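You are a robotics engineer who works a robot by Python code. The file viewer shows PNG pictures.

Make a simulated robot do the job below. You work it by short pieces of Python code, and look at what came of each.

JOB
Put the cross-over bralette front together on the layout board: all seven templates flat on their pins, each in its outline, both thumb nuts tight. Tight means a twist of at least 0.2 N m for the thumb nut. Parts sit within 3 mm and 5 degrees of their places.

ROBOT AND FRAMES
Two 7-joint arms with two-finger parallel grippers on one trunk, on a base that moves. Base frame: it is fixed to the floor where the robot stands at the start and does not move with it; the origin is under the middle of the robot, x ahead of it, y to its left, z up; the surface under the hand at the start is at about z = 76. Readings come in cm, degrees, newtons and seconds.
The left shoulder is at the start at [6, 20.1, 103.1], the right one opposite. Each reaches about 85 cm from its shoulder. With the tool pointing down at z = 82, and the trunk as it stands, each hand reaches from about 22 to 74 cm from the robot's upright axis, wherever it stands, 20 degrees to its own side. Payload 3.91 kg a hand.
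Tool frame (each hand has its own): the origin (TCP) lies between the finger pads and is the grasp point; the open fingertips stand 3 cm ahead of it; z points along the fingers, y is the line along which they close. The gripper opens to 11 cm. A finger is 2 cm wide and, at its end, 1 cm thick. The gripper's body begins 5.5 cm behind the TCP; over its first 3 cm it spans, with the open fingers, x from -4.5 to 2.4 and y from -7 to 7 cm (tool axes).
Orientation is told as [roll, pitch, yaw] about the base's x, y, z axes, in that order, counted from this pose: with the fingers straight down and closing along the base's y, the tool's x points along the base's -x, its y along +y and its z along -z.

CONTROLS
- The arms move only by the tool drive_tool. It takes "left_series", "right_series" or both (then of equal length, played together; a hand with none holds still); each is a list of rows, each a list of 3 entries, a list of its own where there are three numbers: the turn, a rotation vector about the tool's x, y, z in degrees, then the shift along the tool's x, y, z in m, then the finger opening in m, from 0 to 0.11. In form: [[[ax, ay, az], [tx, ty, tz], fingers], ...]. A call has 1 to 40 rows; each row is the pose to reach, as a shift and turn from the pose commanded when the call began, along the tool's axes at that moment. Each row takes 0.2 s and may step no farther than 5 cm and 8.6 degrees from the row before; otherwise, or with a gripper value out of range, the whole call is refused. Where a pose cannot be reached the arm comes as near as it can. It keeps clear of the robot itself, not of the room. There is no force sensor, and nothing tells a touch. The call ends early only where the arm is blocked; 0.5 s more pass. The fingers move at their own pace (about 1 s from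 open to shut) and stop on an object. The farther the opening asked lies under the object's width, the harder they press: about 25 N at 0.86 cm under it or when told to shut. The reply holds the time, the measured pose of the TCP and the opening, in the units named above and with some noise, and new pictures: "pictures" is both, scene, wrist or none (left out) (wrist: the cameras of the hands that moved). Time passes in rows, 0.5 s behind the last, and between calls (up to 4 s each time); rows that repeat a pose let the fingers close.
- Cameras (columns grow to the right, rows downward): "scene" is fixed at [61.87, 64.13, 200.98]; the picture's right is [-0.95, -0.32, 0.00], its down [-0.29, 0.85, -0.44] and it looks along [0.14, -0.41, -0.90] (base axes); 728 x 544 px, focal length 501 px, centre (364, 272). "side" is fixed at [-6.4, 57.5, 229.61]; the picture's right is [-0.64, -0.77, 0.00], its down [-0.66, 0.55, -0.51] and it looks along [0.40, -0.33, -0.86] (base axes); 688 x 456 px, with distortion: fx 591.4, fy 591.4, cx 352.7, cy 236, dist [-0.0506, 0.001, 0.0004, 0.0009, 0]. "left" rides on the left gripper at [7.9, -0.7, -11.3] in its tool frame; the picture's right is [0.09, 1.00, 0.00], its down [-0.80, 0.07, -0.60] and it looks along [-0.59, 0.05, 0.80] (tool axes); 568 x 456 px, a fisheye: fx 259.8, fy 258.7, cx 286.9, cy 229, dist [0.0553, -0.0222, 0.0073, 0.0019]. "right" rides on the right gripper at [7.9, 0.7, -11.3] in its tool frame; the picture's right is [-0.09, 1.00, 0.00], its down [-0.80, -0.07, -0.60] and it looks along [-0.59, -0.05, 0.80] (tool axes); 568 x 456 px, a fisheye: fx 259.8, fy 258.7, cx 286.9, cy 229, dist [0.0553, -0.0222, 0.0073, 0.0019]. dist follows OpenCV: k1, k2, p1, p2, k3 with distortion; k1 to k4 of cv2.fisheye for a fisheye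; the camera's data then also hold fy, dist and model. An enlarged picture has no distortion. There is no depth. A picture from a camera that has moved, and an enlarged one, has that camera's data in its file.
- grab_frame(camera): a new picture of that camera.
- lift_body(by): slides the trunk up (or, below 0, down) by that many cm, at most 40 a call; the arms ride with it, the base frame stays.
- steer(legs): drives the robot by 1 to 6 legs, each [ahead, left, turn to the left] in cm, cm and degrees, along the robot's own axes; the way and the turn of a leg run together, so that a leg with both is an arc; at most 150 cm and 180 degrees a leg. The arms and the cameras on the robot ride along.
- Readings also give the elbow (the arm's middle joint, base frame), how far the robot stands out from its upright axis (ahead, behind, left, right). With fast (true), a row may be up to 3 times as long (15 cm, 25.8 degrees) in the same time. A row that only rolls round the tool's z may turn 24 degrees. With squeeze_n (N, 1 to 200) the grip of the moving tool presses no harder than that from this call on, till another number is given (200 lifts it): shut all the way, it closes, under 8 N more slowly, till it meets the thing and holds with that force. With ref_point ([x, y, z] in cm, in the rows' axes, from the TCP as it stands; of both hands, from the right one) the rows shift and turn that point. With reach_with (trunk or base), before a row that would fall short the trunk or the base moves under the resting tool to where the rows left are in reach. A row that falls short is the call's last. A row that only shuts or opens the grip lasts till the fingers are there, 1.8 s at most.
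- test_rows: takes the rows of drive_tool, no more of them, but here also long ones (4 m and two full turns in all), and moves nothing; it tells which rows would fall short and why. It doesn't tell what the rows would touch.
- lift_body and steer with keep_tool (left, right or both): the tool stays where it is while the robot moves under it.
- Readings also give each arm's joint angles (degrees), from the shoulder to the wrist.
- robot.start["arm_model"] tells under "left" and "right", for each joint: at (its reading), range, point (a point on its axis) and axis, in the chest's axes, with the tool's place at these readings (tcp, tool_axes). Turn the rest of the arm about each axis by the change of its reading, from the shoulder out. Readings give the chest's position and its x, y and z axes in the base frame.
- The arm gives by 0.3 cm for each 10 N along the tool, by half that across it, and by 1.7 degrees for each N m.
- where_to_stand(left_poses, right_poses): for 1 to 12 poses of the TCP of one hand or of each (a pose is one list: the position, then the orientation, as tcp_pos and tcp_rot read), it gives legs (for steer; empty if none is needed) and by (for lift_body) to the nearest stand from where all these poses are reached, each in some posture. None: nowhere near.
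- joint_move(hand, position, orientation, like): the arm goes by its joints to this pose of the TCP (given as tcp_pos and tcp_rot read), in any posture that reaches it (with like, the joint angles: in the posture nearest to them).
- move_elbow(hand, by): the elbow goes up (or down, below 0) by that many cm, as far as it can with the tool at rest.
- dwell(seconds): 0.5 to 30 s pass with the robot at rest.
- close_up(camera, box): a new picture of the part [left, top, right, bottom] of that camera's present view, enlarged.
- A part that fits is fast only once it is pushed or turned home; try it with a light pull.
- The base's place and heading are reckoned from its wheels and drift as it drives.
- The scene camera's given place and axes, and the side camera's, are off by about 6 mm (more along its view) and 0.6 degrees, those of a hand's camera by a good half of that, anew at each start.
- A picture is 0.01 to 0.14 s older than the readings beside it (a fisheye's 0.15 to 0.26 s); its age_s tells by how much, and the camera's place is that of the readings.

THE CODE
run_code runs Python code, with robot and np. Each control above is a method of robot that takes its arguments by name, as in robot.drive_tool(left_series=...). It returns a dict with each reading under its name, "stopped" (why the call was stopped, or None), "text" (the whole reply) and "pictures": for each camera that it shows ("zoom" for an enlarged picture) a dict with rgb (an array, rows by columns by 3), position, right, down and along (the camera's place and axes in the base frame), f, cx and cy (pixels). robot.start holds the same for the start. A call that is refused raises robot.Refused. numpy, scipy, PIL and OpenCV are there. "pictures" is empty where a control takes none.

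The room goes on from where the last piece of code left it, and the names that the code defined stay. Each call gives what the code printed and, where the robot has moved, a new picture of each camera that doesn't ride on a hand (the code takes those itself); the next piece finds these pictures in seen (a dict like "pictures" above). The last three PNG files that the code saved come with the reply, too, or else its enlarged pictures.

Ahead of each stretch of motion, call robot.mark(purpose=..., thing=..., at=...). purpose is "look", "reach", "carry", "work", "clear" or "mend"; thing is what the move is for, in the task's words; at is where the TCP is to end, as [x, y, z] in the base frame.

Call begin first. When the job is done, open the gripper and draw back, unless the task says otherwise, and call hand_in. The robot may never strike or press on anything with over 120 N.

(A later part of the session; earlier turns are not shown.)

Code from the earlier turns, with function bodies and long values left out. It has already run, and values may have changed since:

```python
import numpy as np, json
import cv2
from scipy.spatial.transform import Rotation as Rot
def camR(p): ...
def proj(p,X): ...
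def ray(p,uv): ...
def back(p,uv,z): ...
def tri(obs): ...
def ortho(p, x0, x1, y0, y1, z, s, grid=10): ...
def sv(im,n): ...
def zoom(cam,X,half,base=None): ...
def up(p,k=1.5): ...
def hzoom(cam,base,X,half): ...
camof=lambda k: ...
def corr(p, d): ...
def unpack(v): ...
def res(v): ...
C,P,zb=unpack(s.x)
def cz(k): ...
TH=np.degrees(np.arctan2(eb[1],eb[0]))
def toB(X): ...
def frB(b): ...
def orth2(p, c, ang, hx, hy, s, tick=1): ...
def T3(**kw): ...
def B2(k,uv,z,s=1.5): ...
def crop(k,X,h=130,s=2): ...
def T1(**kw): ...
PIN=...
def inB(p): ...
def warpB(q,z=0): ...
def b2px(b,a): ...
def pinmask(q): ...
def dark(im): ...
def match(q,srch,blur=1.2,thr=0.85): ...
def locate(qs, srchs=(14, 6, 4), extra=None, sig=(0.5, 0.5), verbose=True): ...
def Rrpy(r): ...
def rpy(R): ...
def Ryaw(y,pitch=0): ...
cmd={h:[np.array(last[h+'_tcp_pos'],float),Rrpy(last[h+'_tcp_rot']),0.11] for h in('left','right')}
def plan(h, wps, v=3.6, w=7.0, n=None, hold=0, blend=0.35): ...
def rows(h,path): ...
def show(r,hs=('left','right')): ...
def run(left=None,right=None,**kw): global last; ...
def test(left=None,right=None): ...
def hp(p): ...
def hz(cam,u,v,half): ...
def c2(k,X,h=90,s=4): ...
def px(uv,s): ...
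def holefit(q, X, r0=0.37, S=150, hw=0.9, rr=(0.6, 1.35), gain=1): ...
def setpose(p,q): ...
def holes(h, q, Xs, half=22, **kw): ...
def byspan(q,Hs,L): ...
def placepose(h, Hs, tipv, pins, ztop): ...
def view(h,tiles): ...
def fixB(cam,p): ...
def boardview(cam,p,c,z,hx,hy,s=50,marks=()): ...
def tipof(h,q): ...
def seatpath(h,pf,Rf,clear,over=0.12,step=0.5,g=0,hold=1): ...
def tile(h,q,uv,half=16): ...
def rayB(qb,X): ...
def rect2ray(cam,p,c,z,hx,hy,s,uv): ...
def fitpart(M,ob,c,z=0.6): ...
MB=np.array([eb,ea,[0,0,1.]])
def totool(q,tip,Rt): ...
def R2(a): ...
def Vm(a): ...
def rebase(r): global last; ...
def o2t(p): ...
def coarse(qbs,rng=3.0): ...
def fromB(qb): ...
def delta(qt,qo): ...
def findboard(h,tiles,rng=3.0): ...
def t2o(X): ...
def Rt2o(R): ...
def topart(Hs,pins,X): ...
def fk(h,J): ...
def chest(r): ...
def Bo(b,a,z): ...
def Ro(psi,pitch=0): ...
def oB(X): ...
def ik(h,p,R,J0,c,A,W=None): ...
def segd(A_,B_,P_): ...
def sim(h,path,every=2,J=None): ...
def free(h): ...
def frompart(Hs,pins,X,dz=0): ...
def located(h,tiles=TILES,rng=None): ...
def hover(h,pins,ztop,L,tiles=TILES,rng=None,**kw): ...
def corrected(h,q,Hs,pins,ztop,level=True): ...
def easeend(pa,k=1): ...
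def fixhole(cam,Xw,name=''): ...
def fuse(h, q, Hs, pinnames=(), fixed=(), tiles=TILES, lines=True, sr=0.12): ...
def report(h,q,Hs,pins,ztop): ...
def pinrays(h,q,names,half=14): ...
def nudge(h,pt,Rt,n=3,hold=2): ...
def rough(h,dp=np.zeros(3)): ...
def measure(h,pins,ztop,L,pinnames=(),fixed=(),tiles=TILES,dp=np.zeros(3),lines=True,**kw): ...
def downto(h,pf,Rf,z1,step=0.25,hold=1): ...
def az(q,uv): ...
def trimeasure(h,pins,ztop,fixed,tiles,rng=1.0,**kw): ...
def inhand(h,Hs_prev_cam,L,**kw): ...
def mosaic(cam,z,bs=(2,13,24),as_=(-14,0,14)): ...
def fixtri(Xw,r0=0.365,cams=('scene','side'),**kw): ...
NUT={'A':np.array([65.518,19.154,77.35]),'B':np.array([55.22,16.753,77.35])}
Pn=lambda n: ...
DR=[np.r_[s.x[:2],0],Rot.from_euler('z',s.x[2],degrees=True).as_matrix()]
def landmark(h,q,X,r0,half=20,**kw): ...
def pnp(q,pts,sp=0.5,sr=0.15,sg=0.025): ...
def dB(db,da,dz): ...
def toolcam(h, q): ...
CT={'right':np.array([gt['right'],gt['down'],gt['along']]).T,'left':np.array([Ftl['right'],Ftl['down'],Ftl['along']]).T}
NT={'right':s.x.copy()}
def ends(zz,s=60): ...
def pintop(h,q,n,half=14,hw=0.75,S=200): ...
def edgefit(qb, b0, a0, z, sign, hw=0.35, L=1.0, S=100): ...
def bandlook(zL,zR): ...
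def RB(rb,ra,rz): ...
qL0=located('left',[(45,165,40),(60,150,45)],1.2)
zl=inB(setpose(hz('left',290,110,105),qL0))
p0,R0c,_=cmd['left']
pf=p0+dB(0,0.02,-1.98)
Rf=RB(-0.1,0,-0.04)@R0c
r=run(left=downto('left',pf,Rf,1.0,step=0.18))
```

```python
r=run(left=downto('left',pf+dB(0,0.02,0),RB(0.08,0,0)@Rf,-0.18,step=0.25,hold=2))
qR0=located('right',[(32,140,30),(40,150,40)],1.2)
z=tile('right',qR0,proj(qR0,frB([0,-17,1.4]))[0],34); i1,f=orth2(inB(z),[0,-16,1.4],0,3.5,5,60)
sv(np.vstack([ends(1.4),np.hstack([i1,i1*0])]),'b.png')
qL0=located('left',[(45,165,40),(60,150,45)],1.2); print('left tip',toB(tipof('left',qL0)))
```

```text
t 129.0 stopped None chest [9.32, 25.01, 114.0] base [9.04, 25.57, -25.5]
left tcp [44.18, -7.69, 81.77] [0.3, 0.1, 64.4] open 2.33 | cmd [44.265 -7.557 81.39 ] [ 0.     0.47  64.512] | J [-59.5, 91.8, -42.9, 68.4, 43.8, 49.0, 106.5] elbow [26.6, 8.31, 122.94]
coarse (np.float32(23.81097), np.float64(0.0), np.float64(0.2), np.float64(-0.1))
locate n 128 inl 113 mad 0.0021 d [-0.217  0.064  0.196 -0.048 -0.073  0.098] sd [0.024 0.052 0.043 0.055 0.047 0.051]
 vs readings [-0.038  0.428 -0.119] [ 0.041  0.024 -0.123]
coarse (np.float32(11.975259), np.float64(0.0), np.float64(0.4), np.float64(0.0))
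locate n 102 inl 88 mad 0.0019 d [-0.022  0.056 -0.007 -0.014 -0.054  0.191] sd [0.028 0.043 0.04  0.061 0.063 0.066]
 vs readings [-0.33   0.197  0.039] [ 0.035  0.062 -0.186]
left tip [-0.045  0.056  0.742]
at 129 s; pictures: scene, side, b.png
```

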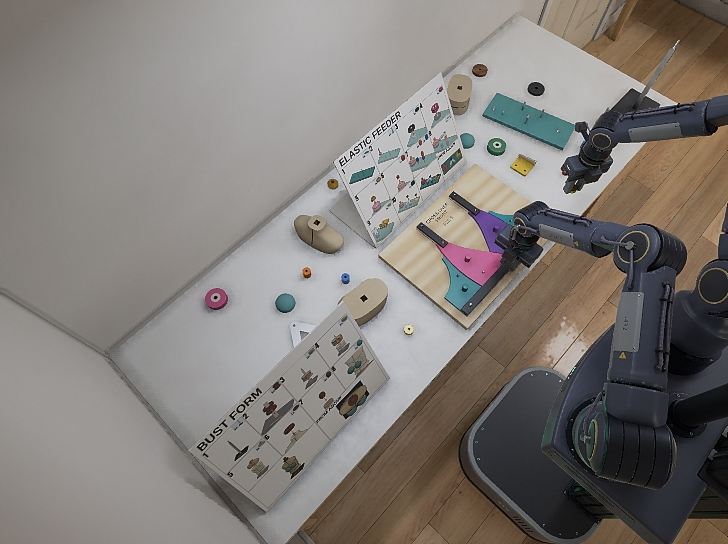

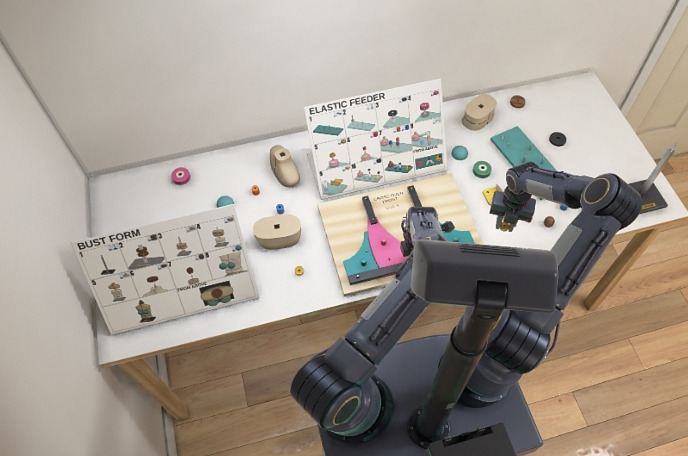

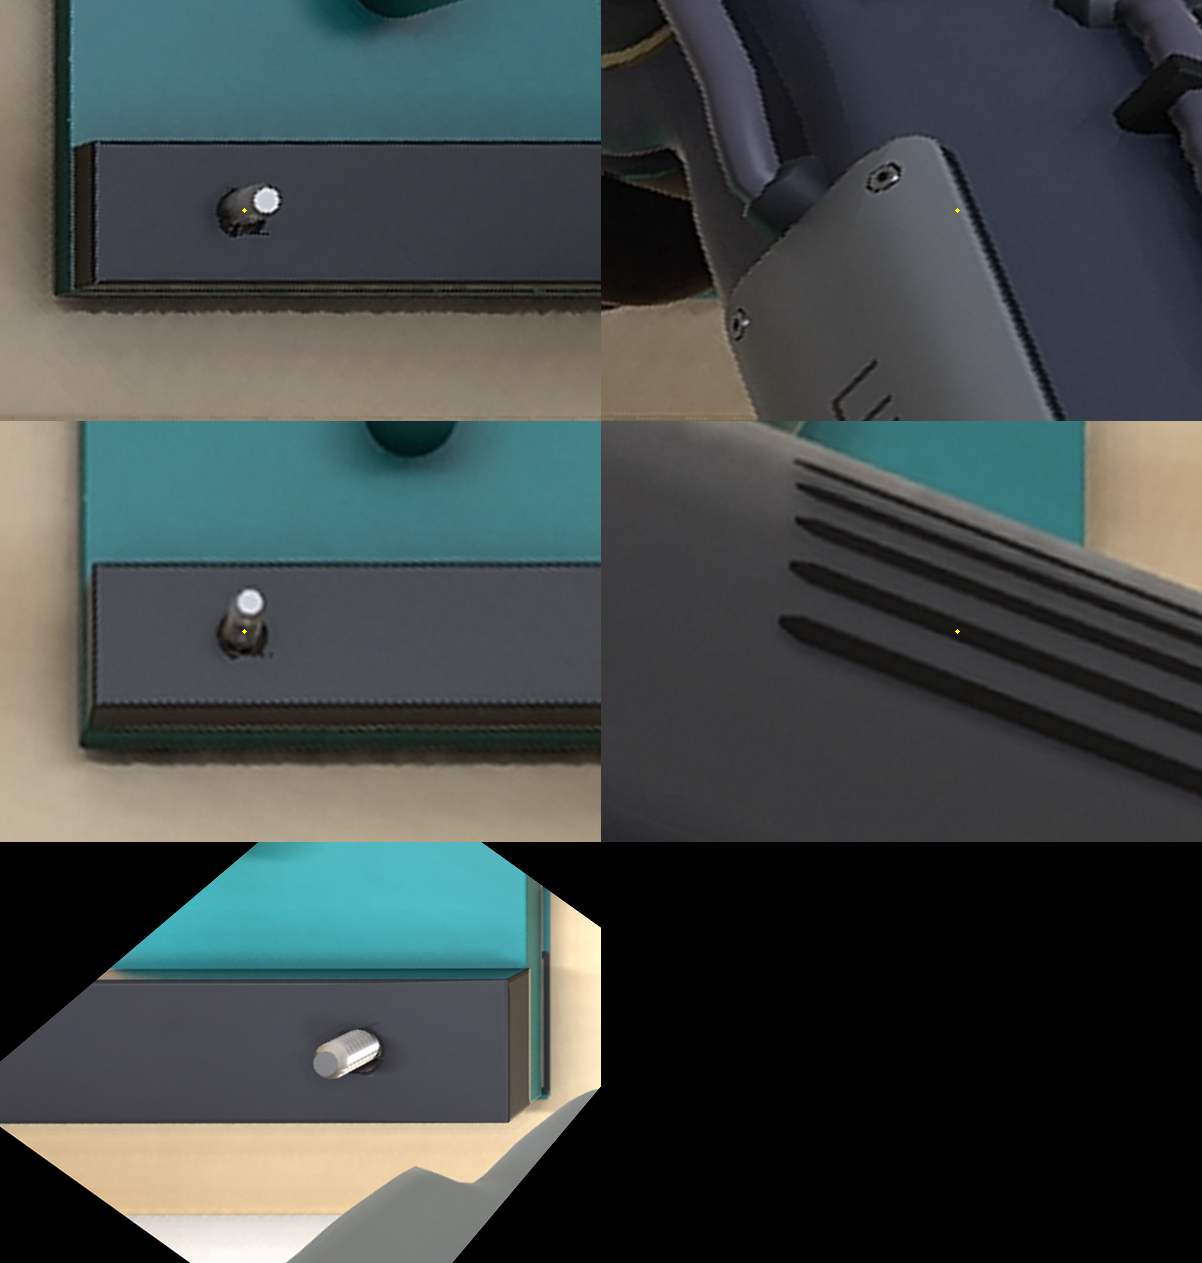

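```python
z=tile('right',qR0,proj(qR0,frB([0,-17,1.4]))[0],30); ZRB=z
vS,rS,i3=landmark('right',qR0,Pn('SR'),0.2,14,hw=0.55,S=240,rr=(.75,1.2)); o=np.array(qR0['position']); w=vS@camR(qR0); print('stud top seen at',toB(o+w*(zb+2.25-o[2])/w[2]))
def toolaxes(h,q): return camR(q).T@CT[h].T      # columns: tool x,y,z in the true frame
def nutpos(h,q): return tipof(h,q)+toolaxes(h,q)@NT[h]
print('nut top now',toB(nutpos('right',qR0)),'tool z',toolaxes('right',qR0)[:,2]@MB.T,toB(tipof('right',qR0))+[0,0,3+zb]-oB(cmd['right'][0]))
p0,R0c,_=cmd['left']
robot.mark(purpose='clear',thing='band template',at=(p0+[0,0,6]).tolist())
r=run(left=[(p0,R0c,0.036)])
na=toB(NUT['A']); pgL=Bo(na[0],na[1],79.55)-dB(-0.27,-0.33,0.3)
paL=plan('left',[(p0+[0,0,6.5],R0c,.038),(pgL+dB(-1,-3,7.5),Ro(155),.04),(pgL+[0,0,2.4],Ro(160),.04)],v=3.3,hold=1)
pr,Rr,_=cmd['right']; Rs=Ro(175); off=(DR[1].T@(tipof('right',qR0)-3*toolaxes('right',qR0)[:,2]-DR[0]))-pr
psR=Bo(0,-16.941,zb+2.25+0.44+3)-Rs@[NT['right'][0],NT['right'][1],0]-off      # hub just touching the stud's top
paR=easeend(plan('right',[(psR+dB(0,-1,3.2),Rs,0),(psR+[0,0,0.8],Rs,0)],v=1.8),k=2); paR=[tuple(cmd['right'])]*max(6,len(paL)-len(paR))+paR
print(len(paL),len(paR)); sim('left',paL[-1:]); sim('right',paR[-6:],5); test(left=paL,right=paR)
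robot.mark(purpose='reach',thing='thumb nut',at=pgL.tolist())
r=run(left=paL,right=paR); print([l for l in r['text'].split('\n') if 'allow' in l])
qL=free('left'); qR=free('right'); sv(np.hstack([up(qL,1.2),up(qR,1.2)]),'a.png')
```

```text
stud top seen at [  0.077 -16.949   2.25 ]
nut top now [  0.321 -25.911  10.34 ] tool z [-0.006  0.003 -1.   ] [-0.314 -0.322  0.497]
t 129.8 stopped None chest [9.33, 25.01, 113.99] base [9.04, 25.57, -25.5]
left tcp [44.13, -7.72, 81.7] [0.0, 0.2, 64.4] open 3.64 | cmd [44.265 -7.557 81.39 ] [ 0.     0.47  64.512] | J [-59.5, 91.8, -42.8, 68.7, 44.1, 48.4, 106.2] elbow [26.6, 8.31, 122.94]
17 18
0 [ 8.  32.7 81.6] J [-31.  83. -58.  82.  59.  46. 125.] e0.00 elb [-11.  20. 124.] up 43.6 fore 15.1 wrist 12.6 hand 5.4
0 [  0.1 -17.2  85.6] J [  35.   50.   23.   99.  -60.   42. -147.] e0.00 elb [-18. -27. 129.] up 69.7 fore 41.8 wrist 32.3 hand 28.1
5 [  0.1 -16.6  84.1] J [  34.   52.   21.   99.  -62.   41. -145.] e0.00 elb [-18. -27. 128.] up 68.4 fore 41.1 wrist 31.9 hand 27.4
18 every row is in reach
t 133.6 stopped None chest [9.38, 24.99, 113.97] base [9.04, 25.57, -25.5]
left tcp [65.26, 18.31, 81.97] [-0.1, -0.3, 134.4] open 4.04 | cmd [65.187 18.317 81.65 ] [  0.      0.    134.522] | J [-31.0, 82.0, -56.9, 82.9, 56.4, 45.6, 126.6] elbow [43.05, 15.44, 124.33]
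right tcp [36.68, -22.88, 84.43] [-0.3, -0.4, 149.0] open 2.5 | cmd [ 36.938 -22.771  84.109] [  0.      0.    149.522] | J [35.7, 51.8, 22.7, 99.3, -62.0, 41.7, -145.2] elbow [15.96, -24.17, 128.43]
["left joints allow a turn about the tool's z of: [360.0, -50.0]", "right joints allow a turn about the tool's z of: [360.0, -30.0]"]
at 134 s; pictures: scene, side, a.png
```

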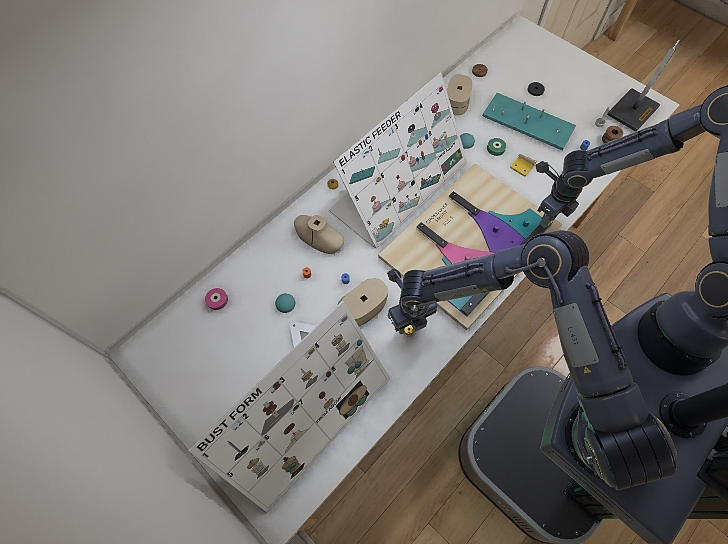

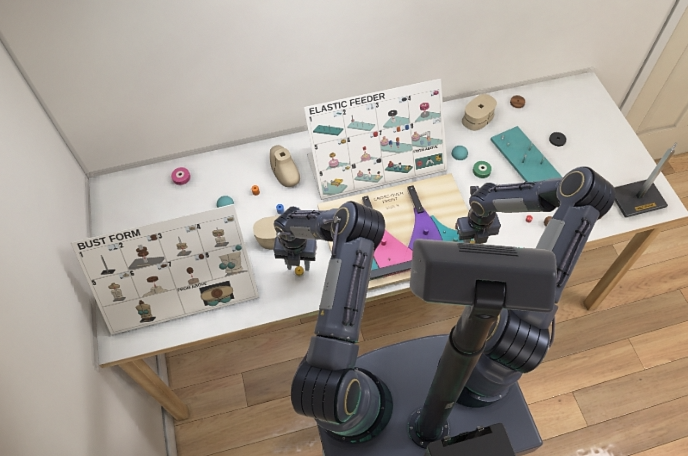

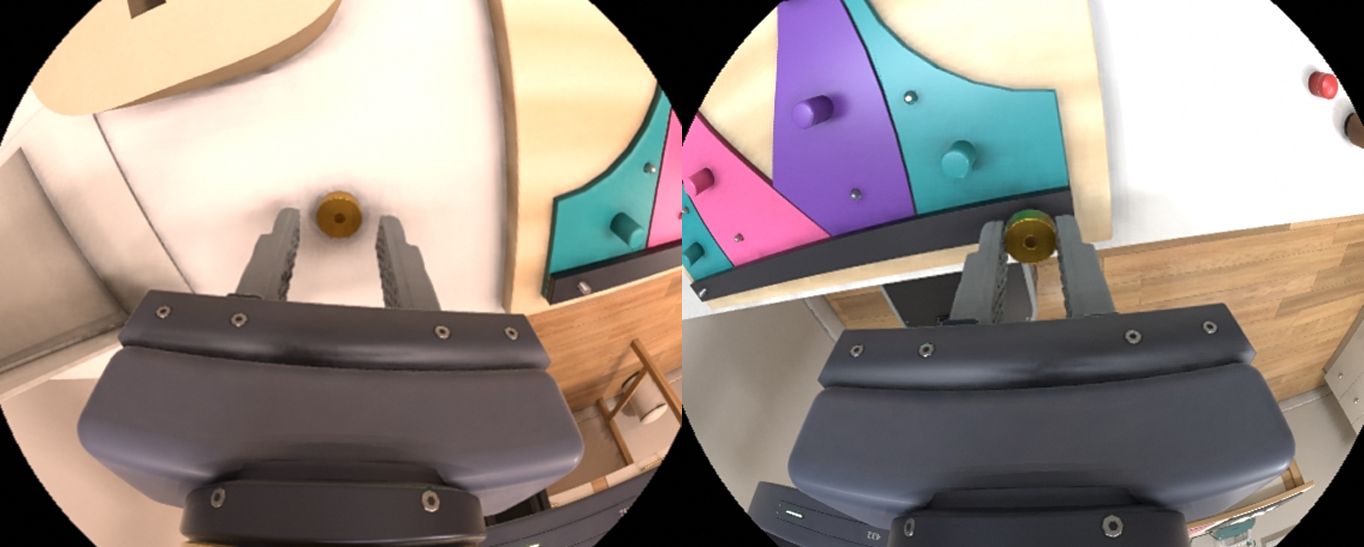

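```python
def flatfit(h,q,n,srch=0.4,S=200,hw=0.7,half=14):
    X=Pn(n); r0=0.205 if n[0]=='S' else 0.115; z=tile(h,q,proj(q,X)[0],half); im,f=orth2(z,X,TH,hw,hw,S)
    g=cv2.GaussianBlur(np.log(im.astype(np.float32)+30),(0,0),1.5); gx=np.stack([cv2.Sobel(g[...,k],cv2.CV_32F,1,0) for k in range(3)],-1); gy=np.stack([cv2.Sobel(g[...,k],cv2.CV_32F,0,1) for k in range(3)],-1)
    G=np.sqrt((gx**2+gy**2).sum(-1)); R=r0*S; k=int(R+6); yy,xx=np.mgrid[-k:k+1,-k:k+1]; rr=np.hypot(xx,yy)
    ring=np.exp(-.5*((rr-R)/1.8)**2).astype(np.float32); ring/=ring.sum(); disc=(rr<R-5).astype(np.float32); disc/=disc.sum()
    sc=cv2.filter2D(np.log(G+0.03),-1,ring)-cv2.filter2D(np.log(G+0.03),-1,disc); c=hw*S; Y,Xx=np.mgrid[:sc.shape[0],:sc.shape[1]]; sc[np.hypot(Xx-c,Y-c)>srch*S]=-9
    y,x=np.unravel_index(sc.argmax(),sc.shape); P_=f(x,y); vis=im.copy()
    for t in np.linspace(0,2*np.pi,24,endpoint=False): cv2.circle(vis,(int(round(x+R*np.cos(t))),int(round(y+R*np.sin(t)))),1,(255,0,0),-1)
    d_=P_-q['position']; print('  pin',n,(toB(P_)-PIN[n])[:2].round(3),round(float(sc.max()),2)); return (X,camR(q)@d_/np.linalg.norm(d_)),vis
def bypins(h,names,dp,extra=(),**kw):
    q=rough(h,np.array(dp,float)); out=[flatfit(h,q,n,**kw) for n in names]; c=pnp(q,[o for o,v in out]+list(extra),sg=0.02); print(' total vs readings',delta(c,free(h))); return c,np.hstack([v for o,v in out])
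qR,v1=bypins('right',['WR','PU','PK','SL'],[-0.04,0.43,-0.12],srch=0.6,hw=0.9,S=160)
qL,v2=bypins('left',['WL','PK','SL'],[-0.33,0.2,0.04],srch=0.6,hw=0.9,S=160)
sv(v1,'a.png'); sv(v2,'b.png')
print('nut top',toB(nutpos('right',qR)),'tool z',toolaxes('right',qR)[:,2]@MB.T)
Yn,rr,im2=holefit(tile('left',qL,proj(qL,NUT['A'])[0],36),NUT['A'],r0=1.31,hw=2.2,S=100); print(toB(Yn),rr,na,'tip',toB(tipof('left',qL)))
z=tile('right',qR,proj(qR,frB([1,-17,1.4]))[0],50); i1,f=orth2(inB(z),[0,-17,1.4],0,2.2,3.5,100); i0,f=orth2(inB(ZRB),[0,-17,1.4],0,2.2,3.5,100); sv(np.hstack([im2,i1,i0]),'c.png')
```

```text
pin WR [0.137 0.1  ] 3.06
  pin PU [0.125 0.05 ] 1.47
  pin PK [ 0.1   -0.094] 1.63
  pin SL [ 0.094 -0.225] 2.28
 pnp (array([-0.203, -0.086,  0.085]), array([ 0.091, -0.046, -0.203])) [-0.1 -0.6 -0.2  0.4  0.2  0.2 -0.5  0.1 -0.1  0.1  0.1  0.2]
 total vs readings (array([-0.243,  0.344, -0.035]), array([ 0.091, -0.046, -0.203]))
  pin WL [0.244 0.194] 0.85
  pin PK [-0.363  0.444] 1.14
  pin SL [0.244 0.512] 2.32
 pnp (array([-0.925, -0.136,  0.062]), array([ 0.634, -0.503,  1.369])) [ -1.   -1.    1.9  10.4   3.1 -18.1  -0.1  -0.2   0.2]
 total vs readings (array([-1.255,  0.064,  0.102]), array([ 0.634, -0.503,  1.369]))
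nut top [  0.025 -16.915   4.388] tool z [-0.009  0.005 -1.   ]
[ 7.012 32.468 -0.616] 1.3240965741702038 [ 7.7   32.327 -0.616] tip [ 7.178 32.385  0.953]
at 134 s; pictures: a.png, b.png, c.png
```

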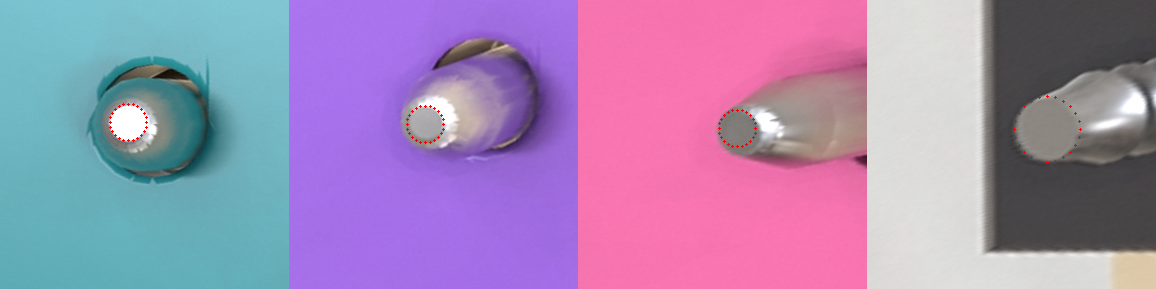

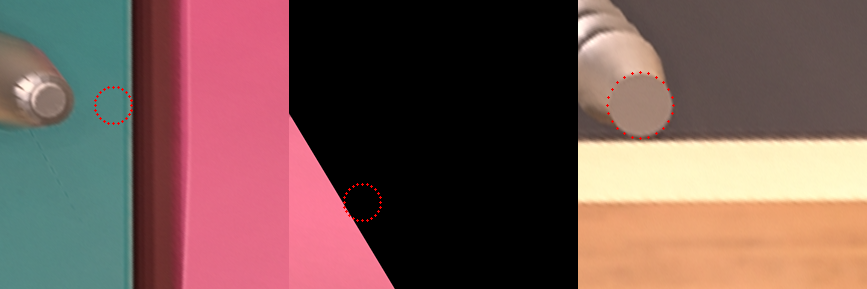

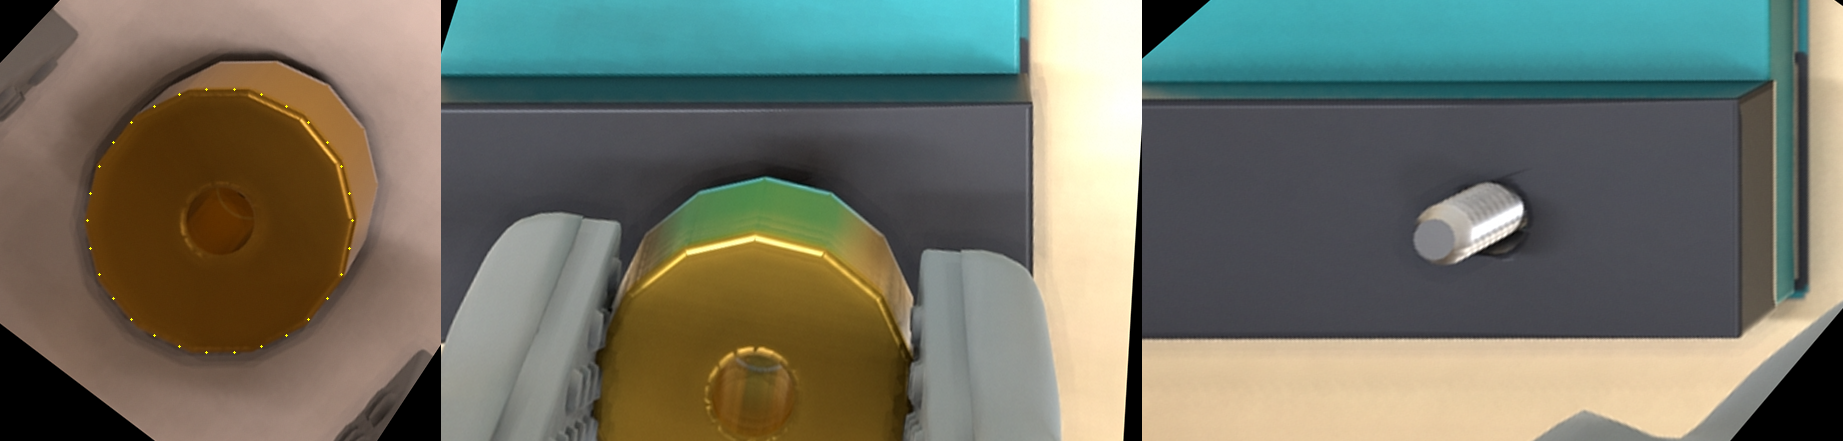

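```python
def nutfit(h,q,X0,near_only=False,S=120):
    # 14-cornered top face: returns centre at the height where its size is right, and its turn
    z=tile(h,q,proj(q,X0)[0],40); X=np.array(X0,float)
    for it in range(3):
        im,f=orth2(z,X,0,1.8,1.8,S); g=cv2.GaussianBlur(np.log(im.astype(np.float32)+15),(0,0),1.2); c=1.8*S
        G=np.sqrt(sum(cv2.Sobel(g[...,k],cv2.CV_32F,1,0)**2+cv2.Sobel(g[...,k],cv2.CV_32F,0,1)**2 for k in range(3)))
        o=np.array(q['position']); vd=(X-o)[:2]; vd/=np.linalg.norm(vd); th=np.linspace(0,2*np.pi,168,endpoint=False)
        far=(-np.sin(th)*vd[0]-np.cos(th)*vd[1]); keep=np.abs(far)>0.45; th=th[keep]; far=far[keep]
        def poly(v):
            r=v[2]/np.cos((th-v[3]+np.pi/14)%(np.pi/7)-np.pi/14)-np.where(far<0,0.012*S,0); return c+v[0]+r*np.cos(th),c+v[1]+r*np.sin(th)
        def sc(v,Gs): x,y=poly(v); return -np.sqrt(cv2.remap(Gs,x.astype(np.float32)[None],y.astype(np.float32)[None],cv2.INTER_LINEAR)).mean()
        from scipy.optimize import minimize
        Gs=cv2.GaussianBlur(G,(0,0),1.5); w=14 if it==0 else 2
        best=min(((sc(np.array([dx,dy,r_,ph]),Gs),dx,dy,r_,ph) for dx in np.arange(-w,w+1,2) for dy in np.arange(-w,w+1,2) for r_ in np.arange(1.25*S,1.37*S,2) for ph in np.arange(0,np.pi/7,np.pi/42)))
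        s=minimize(sc,np.array(best[1:],float),args=(Gs,),method='Nelder-Mead',options=dict(initial_simplex=np.array(best[1:],float)+np.r_[np.zeros((1,4)),np.diag([1,1,1,.04])]))
        Xn=f(c+s.x[0],c+s.x[1]); ap=s.x[2]/S; X=o+(Xn-o)*(1.30/ap)
    vis=im.copy(); x,y=poly(s.x)
    for a_,b_ in zip(x[::2],y[::2]): cv2.circle(vis,(int(round(a_)),int(round(b_))),1,(255,0,0),-1)
    ang=np.degrees(np.arctan2(-np.cos(s.x[3]),-np.sin(s.x[3])))%(180/7)     # direction of a flat's normal in the base frame
    return X,ang,vis
vA,rA,i1=landmark('left',qL,Yn,1.31,36,hw=2.2,S=60)
qL,v2=bypins('left',['WL','SL'],np.array([-0.33,0.2,0.04])+np.array([-.25,-.3,0])@MB,extra=[(NUT['A'],vA)],srch=0.5,hw=0.9,S=160)
XA,angA,i1=nutfit('left',qL,back(qL,proj(qL,qL['position']+(vA@camR(qL))*18),77.45)[0]); print('nut A',toB(XA),angA,'tip',toB(tipof('left',qL)))
XB,angB,i2=nutfit('right',qR,nutpos('right',qR)); print('nut B',toB(XB),angB,'in tool',toolaxes('right',qR).T@(XB-tipof('right',qR)))
sv(np.hstack([i1,i2]),'a.png'); sv(v2,'b.png')
zS=zoom('scene',NUT['A'],61); zD=zoom('side',NUT['A'],57); sv(np.hstack([boardview('scene',zS,na,-0.65,3,3,80,[na[:2]]),boardview('side',zD,na,-0.65,3,3,80,[na[:2]])]),'c.png')
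```

```text
pin WL [0.006 0.275] 1.43
  pin SL [-0.006  0.212] 2.34
 pnp (array([-0.038, -0.267, -0.062]), array([-0.156,  0.103, -0.259])) [ 0.2  0.1 -0.3 -0.4 -0.3  0.7  0.5  0.1 -0.1]
 total vs readings (array([-0.72 , -0.237, -0.022]), array([-0.156,  0.103, -0.259]))
nut A [ 7.766 32.314 -0.486] 24.487700560858478 tip [ 7.798 32.297  0.819]
nut B [ -0.017 -16.904   4.339] 13.670015679719583 in tool [ 0.112  0.003 -0.91 ]
at 134 s; pictures: a.png, b.png, c.png
```

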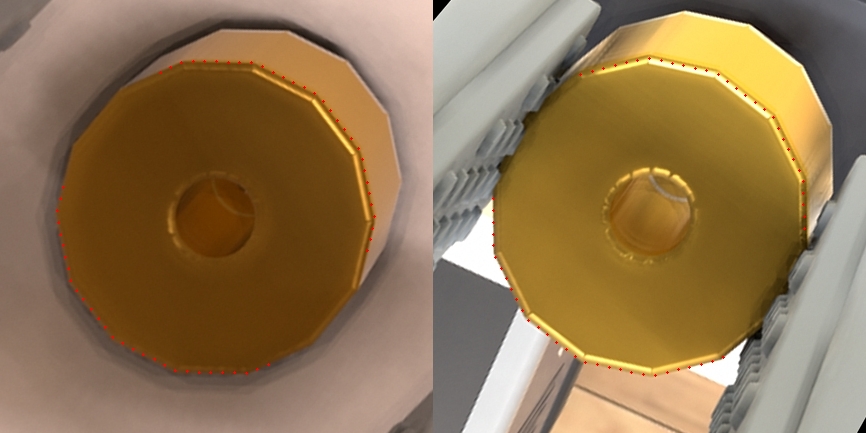

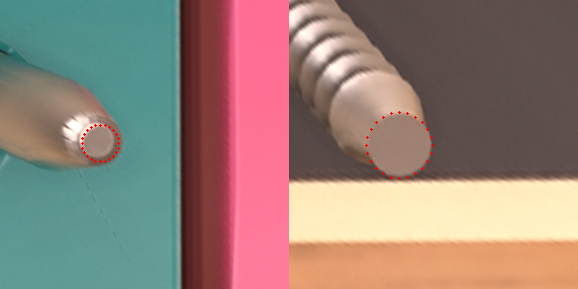

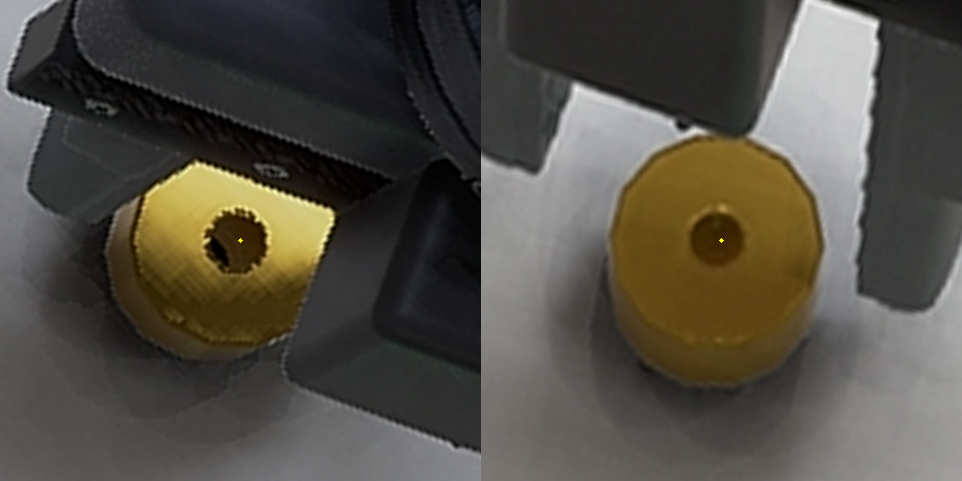

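```python
NT['right']=np.array([0.125,0.005,-0.92])
def level(h,q):
    z_=toolaxes(h,q)[:,2]; return DR[1].T@Rot.from_rotvec(np.cross(z_,[0,0,-1.])).as_matrix()@DR[1]
def nutgoal(h,q,stud,ztop):
    Rl=level(h,q); tcp=tipof(h,q)-3*toolaxes(h,q)[:,2]; n_=tcp+DR[1]@Rl@DR[1].T@(nutpos(h,q)-tcp)
    return cmd[h][0]+(frB([PIN[stud][0],PIN[stud][1],ztop])-n_)@DR[1],Rl@cmd[h][1]
pS,RS=nutgoal('right',qR,'SR',2.25+1.45); print(pS-cmd['right'][0])
dl=XA+[0,0,-0.92]-tipof('left',qL); pL=cmd['left'][0]+dl@DR[1]; RL=RB(0,0,4.6)@level('left',qL)@cmd['left'][1]; print(dl)
paL=plan('left',[(pL+[0,0,1.4],RL,.04),(pL,RL,.037)],n=6)+[(pL,RL,0.)]
paR=[(pS+[0,0,z],RS,0) for z in (0.58,0.45,0.3,0.12,-0.05,-0.2,-0.2)]
robot.mark(purpose='carry',thing='thumb nut',at=pS.tolist())
r=run(left=paL,right=paR)
qR,v1=bypins('right',['WR','PU','PK'],[-0.24,0.34,-0.04],srch=0.45,hw=0.8,S=160)
XB,angB,i2=nutfit('right',qR,nutpos('right',qR)); print('nut B',toB(XB),angB,'in tool',toolaxes('right',qR).T@(XB-tipof('right',qR)),'tool z',toolaxes('right',qR)[:,2]@MB.T)
qL=rough('left',np.array([-.72,-.24,0])); XA2,angA,i1=nutfit('left',qL,tipof('left',qL)+[0,0,.92]); print('nut A in tool',toolaxes('left',qL).T@(XA2-tipof('left',qL)),angA)
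sv(np.hstack([i1,i2]),'a.png'); sv(v1,'b.png')
```

```text
[-0.023 -0.015 -0.649]
[-0.021  0.028 -2.226]
t 135.6 stopped None chest [9.38, 25.05, 113.97] base [9.04, 25.57, -25.5]
left tcp [65.03, 18.24, 79.77] [-0.3, -0.2, 139.0] open 2.57 | cmd [65.166 18.346 79.424] [  0.154   0.148 139.123] | J [-30.1, 84.9, -56.8, 81.9, 59.4, 44.6, 129.8] elbow [43.06, 14.53, 122.41]
right tcp [36.85, -22.8, 83.67] [0.2, 0.4, 149.2] open 2.5 | cmd [ 36.914 -22.786  83.259] [  0.234   0.549 149.524] | J [35.0, 52.4, 21.4, 99.7, -63.9, 40.0, -143.3] elbow [16.32, -24.42, 128.29]
  pin WR [ 0.119 -0.037] 3.01
  pin PU [ 0.081 -0.044] 1.47
  pin PK [ 0.063 -0.075] 1.57
 pnp (array([-0.098,  0.073, -0.03 ]), array([ 0.075, -0.034, -0.131])) [-0.1 -0.6 -0.2  0.3  0.2  0.2 -0.2  0.2  0.2]
 total vs readings (array([-0.338,  0.413, -0.07 ]), array([ 0.075, -0.034, -0.131]))
nut B [ -0.024 -16.886   3.488] 13.582289874182365 in tool [ 0.055 -0.001 -0.814] tool z [ 0.007 -0.004 -1.   ]
nut A in tool [ 0.159 -0.021 -0.817] 24.441100833322146
at 136 s; pictures: scene, side, a.png, b.png
```

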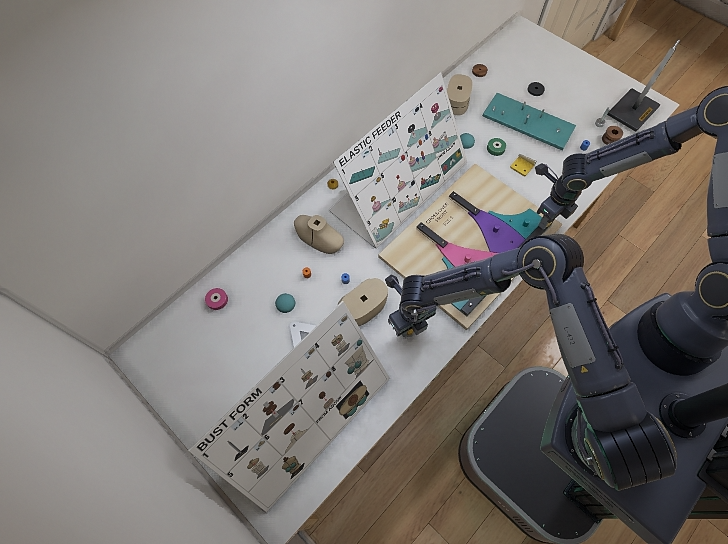

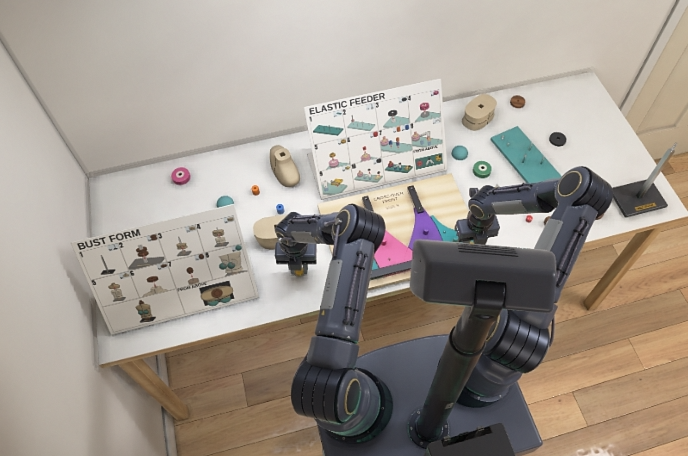

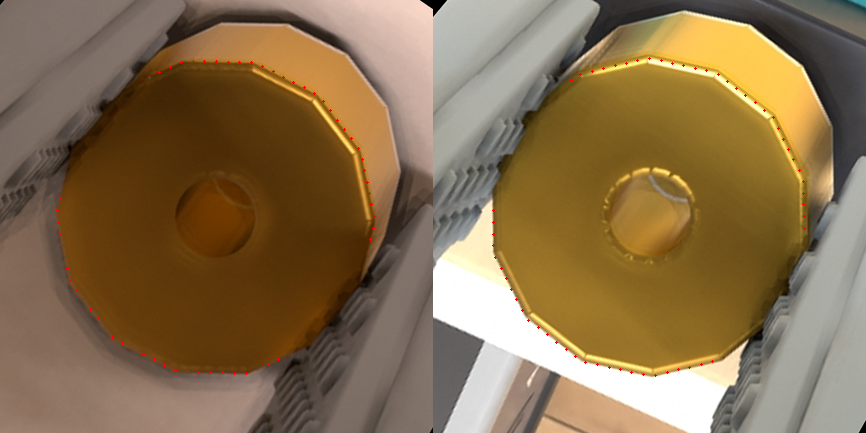

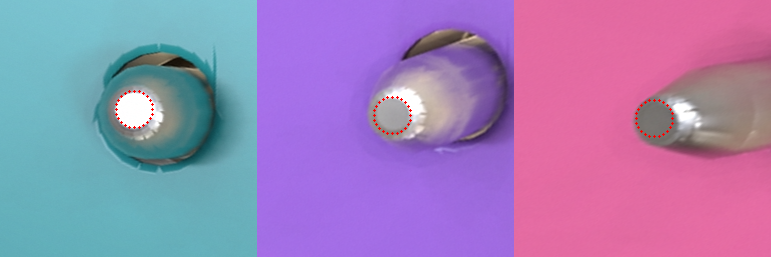

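```python
NT['left']=toolaxes('left',qL).T@(XA2-tipof('left',qL)); NT['left'][2]=-0.85; NT['left'][0]+=0.015
pSL,RSL=nutgoal('left',qL,'SL',3.6); p0,R0c,_=cmd['left']; print(oB(pSL))
robot.mark(purpose='carry',thing='thumb nut',at=pSL.tolist())
paL=easeend(plan('left',[(p0+[0,0,7.3],R0c,0),(pSL+dB(0.3,1.5,3),R0c,0),(pSL+[0,0,0.8],R0c,0)],v=2.6),k=2)
for p in paL[::2]: print(oB(p[0]).round(1))
r=run(left=paL); print([l for l in r['text'].split('\n') if 'allow' in l])
qL,v2=bypins('left',['WL','PK','PU'],[-0.65,-0.1,0],srch=0.6,hw=0.9,S=160)
XA2,angA,i1=nutfit('left',qL,nutpos('left',qL)); print('nut A',toB(XA2),toB(nutpos('left',qL)),'in tool',toolaxes('left',qL).T@(XA2-tipof('left',qL)),'tool z',toolaxes('left',qL)[:,2]@MB.T)
sv(up(qL),'a.png'); sv(v2,'b.png'); sv(i1,'c.png')
```

```text
[ 0.281 17.404 83.514]
[ 7.9 32.7 80.1]
[ 7.9 32.7 84.5]
[ 6.6 30.1 86.7]
[ 4.1 25.6 86.6]
[ 1.7 21.1 86.5]
[ 0.4 17.8 84.8]
[ 0.3 17.4 84.3]
[ 0.3 17.4 84.3]
t 138.7 stopped None chest [9.29, 25.07, 113.96] base [9.04, 25.57, -25.5]
left tcp [51.59, 7.74, 84.62] [0.4, 0.0, 139.0] open 2.57 | cmd [51.685  7.855 84.314] [  0.154   0.148 139.123] | J [-55.8, 83.0, -54.3, 94.6, 61.7, 44.8, 144.8] elbow [29.54, 10.42, 127.16]
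["left joints allow a turn about the tool's z of: [360.0, -30.0]"]
  pin WL [-0.088  0.15 ] 3.31
  pin PK [-0.087  0.094] 2.39
  pin PU [-0.069  0.106] 1.2
 pnp (array([ 0.024, -0.153, -0.056]), array([-0.056,  0.013, -0.071])) [ 0.7 -0.1 -0.  -0.9  0.3  0.3  0.2 -0.2 -0. ]
 total vs readings (array([-0.626, -0.253, -0.056]), array([-0.056,  0.013, -0.071]))
nut A [ 0.024 16.987  4.263] [ 0.139 16.965  4.439] in tool [ 0.058 -0.012 -0.673] tool z [-0.001 -0.004 -1.   ]
at 139 s; pictures: scene, side, a.png, b.png, c.png
```

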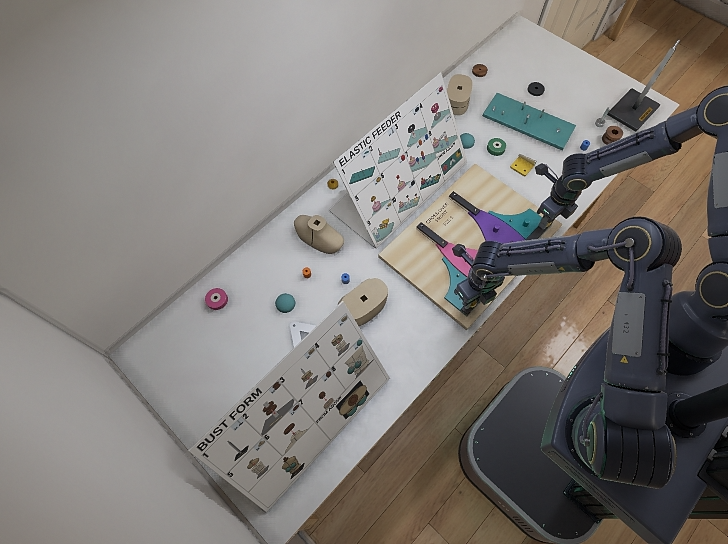

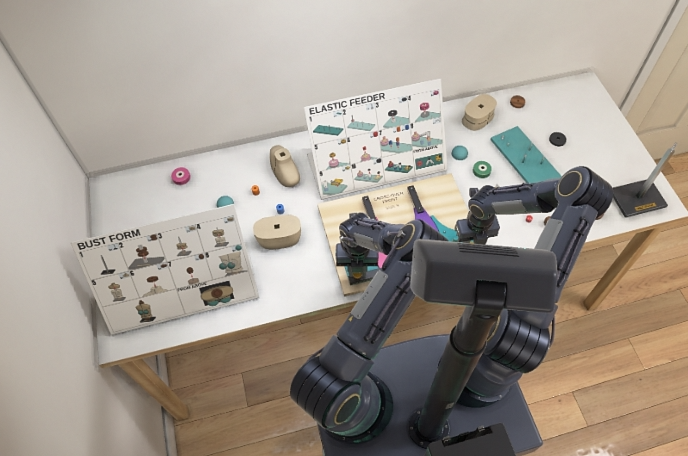

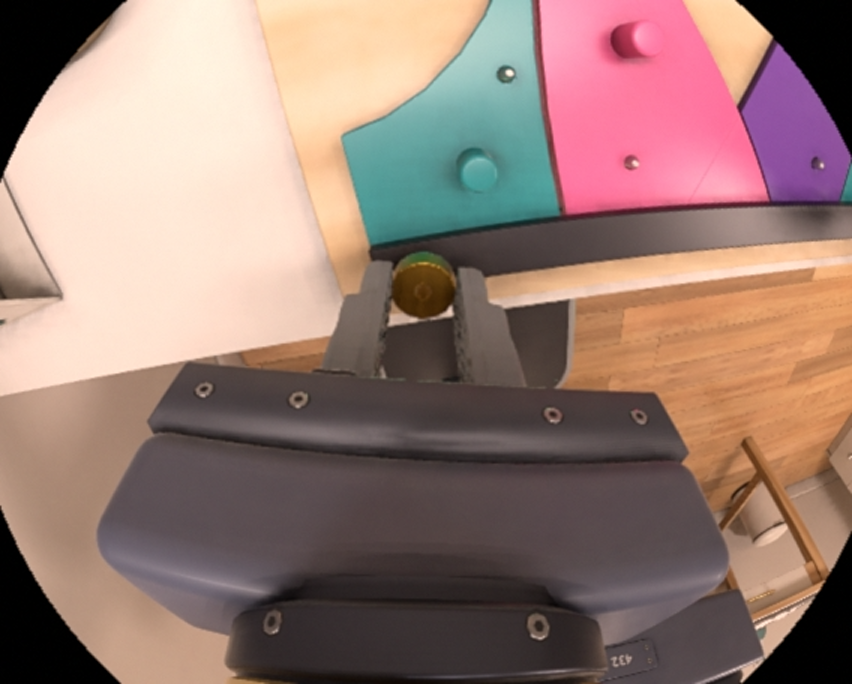

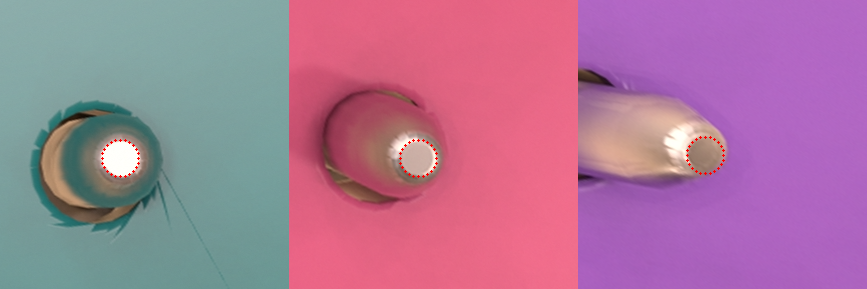

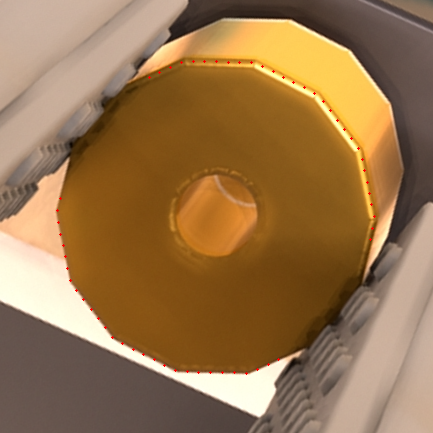

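```python
import inspect
qL,v1=bypins('left',['WL','PK','PU'],[-0.63,-0.25,-0.06])
qR,v2=bypins('right',['WR','PU','PK'],[-0.34,0.41,-0.07])
NT['left']=np.array([0.11,-0.015,-0.77])
vs=[]
for h,q in(('left',qL),('right',qR)):
    X,ang,vis=nutfit(h,q,nutpos(h,q)); vs.append(vis)
    print(h,'nut top',toB(X),'ang',ang,'by tool',toB(nutpos(h,q)),'tip',toB(tipof(h,q)),'tool z',toolaxes(h,q)[:,2], 'in tool',toolaxes(h,q).T@(X-tipof(h,q)))
sv(np.hstack(vs),'a.png') if 'name' in inspect.signature(sv).parameters or True else None
```

```text
  pin WL [-0.01  0.03] 3.24
  pin PK [ 0.01  -0.005] 2.28
  pin PU [0.03 0.05] 1.23
 pnp (array([ 0.007, -0.003,  0.007]), array([-0.048,  0.013, -0.084])) [ 0.7 -0.  -0.  -0.9  0.2  0.3  0.2 -0.1 -0. ]
 total vs readings (array([-0.623, -0.253, -0.053]), array([-0.048,  0.013, -0.084]))
  pin WR [-0.01  -0.025] 2.74
  pin PU [-0.045 -0.04 ] 1.38
  pin PK [-0.105 -0.13 ] 1.2
 pnp (array([-0.022, -0.011, -0.018]), array([ 0.133, -0.087, -0.274])) [-0.3 -0.4 -0.2  0.5 -0.1 -0.1 -0.2  0.3  0.5]
 total vs readings (array([-0.362,  0.399, -0.088]), array([ 0.133, -0.087, -0.274]))
left nut top [ 0.016 16.998  4.24 ] ang 24.41646768172253 by tool [ 0.077 16.981  4.363] tip [-0.034 16.994  3.593] tool z [-0.003 -0.003 -1.   ] in tool [ 0.047 -0.015 -0.647]
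right nut top [ -0.042 -16.874   3.465] ang 13.436220382991522 by tool [  0.028 -16.887   3.576] tip [ -0.09  -16.872   2.655] tool z [ 0.005 -0.005 -1.   ] in tool [ 0.053 -0.002 -0.81 ]
at 139 s; pictures: a.png
```

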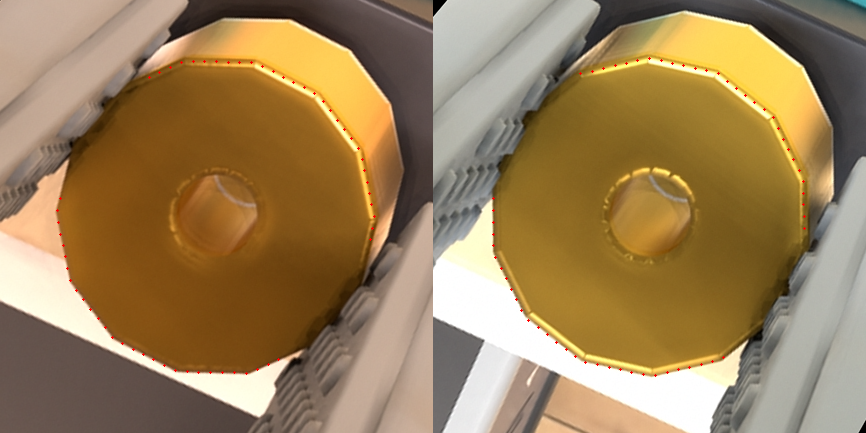

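```python
pf=cmd['left'][0]+dB(-0.04,-0.045,-0.85); Rf=cmd['left'][1]
pl=downto('left',pf,Rf,0.0,step=0.25,hold=2)
Rr=Rot.from_euler('xyz',[0.12,0.3,149.524],degrees=True).as_matrix()@np.diag([-1,1,-1.])
print(rpy(Rr),rpy(cmd['right'][1]))
pr=nudge('right',cmd['right'][0]+dB(0,-0.03,-0.05),Rr,n=4,hold=1)
robot.mark(purpose='carry',thing='thumb nut',at=pf.round(1).tolist())
r=run(left=pl,right=pr)
qL,v1=bypins('left',['WL','PK','PU'],[-0.63,-0.25,-0.06])
qR,v2=bypins('right',['WR','PU','PK'],[-0.34,0.41,-0.07])
vs=[]
for h,q in(('left',qL),('right',qR)):
    X,ang,vis=nutfit(h,q,nutpos(h,q)); vs.append(vis)
    print(h,'nut top',toB(X),'ang',ang,'by tool',toB(nutpos(h,q)),'tip',toB(tipof(h,q)),'tool z',toolaxes(h,q)[:,2], 'in tool',toolaxes(h,q).T@(X-tipof(h,q)))
sv(np.hstack(vs),'a.png'); sv(np.hstack([qL['rgb'],qR['rgb']]) if 'rgb' in qL else np.hstack([v1,v2]),'b.png')
```

```text
[  0.12    0.3   149.524] [  0.234   0.549 149.524]
t 140.2 stopped None chest [9.29, 25.05, 113.96] base [9.04, 25.57, -25.5]
left tcp [51.72, 7.79, 83.75] [0.4, 0.2, 139.1] open 2.57 | cmd [51.629  7.831 83.464] [  0.154   0.148 139.123] | J [-55.1, 83.7, -53.5, 94.5, 62.5, 43.7, 144.1] elbow [30.09, 10.5, 126.86]
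right tcp [36.72, -22.92, 83.41] [-0.2, 0.1, 149.2] open 2.5 | cmd [ 36.901 -22.813  83.209] [  0.12    0.3   149.524] | J [35.4, 52.8, 21.7, 99.2, -63.3, 40.3, -144.2] elbow [16.3, -24.61, 128.04]
  pin WL [ 0.19  -0.025] 3.24
  pin PK [ 0.265 -0.01 ] 2.27
  pin PU [-0.025  0.36 ] 0.4
 pnp (array([-0.206,  0.166,  0.34 ]), array([ 0.105, -0.077,  0.842])) [ 0.6 -0.2  0.  -6.7 -0.3  3.1  0.7  0.5 -1.1]
 total vs readings (array([-0.836, -0.084,  0.28 ]), array([ 0.105, -0.077,  0.842]))
  pin WR [-0.01  0.03] 2.94
  pin PU [-0.06   0.025] 1.44
  pin PK [-0.145 -0.02 ] 1.22
 pnp (array([-0.044, -0.037, -0.057]), array([ 0.113, -0.076, -0.35 ])) [-0.3 -0.3 -0.2  0.4 -0.2 -0.2 -0.1  0.4  0.6]
 total vs readings (array([-0.384,  0.373, -0.127]), array([ 0.113, -0.076, -0.35 ]))
left nut top [-0.142 16.882  3.558] ang 25.420622992157597 by tool [-0.071 16.866  3.697] tip [-0.18  16.877  2.927] tool z [-0.    -0.004 -1.   ] in tool [ 0.037 -0.013 -0.63 ]
right nut top [ -0.054 -16.926   3.355] ang 13.44983033910141 by tool [ -0.013 -16.937   3.412] tip [ -0.139 -16.915   2.492] tool z [ 0.     0.005 -1.   ] in tool [ 0.083 -0.002 -0.863]
at 140 s; pictures: scene, side, a.png, b.png
```

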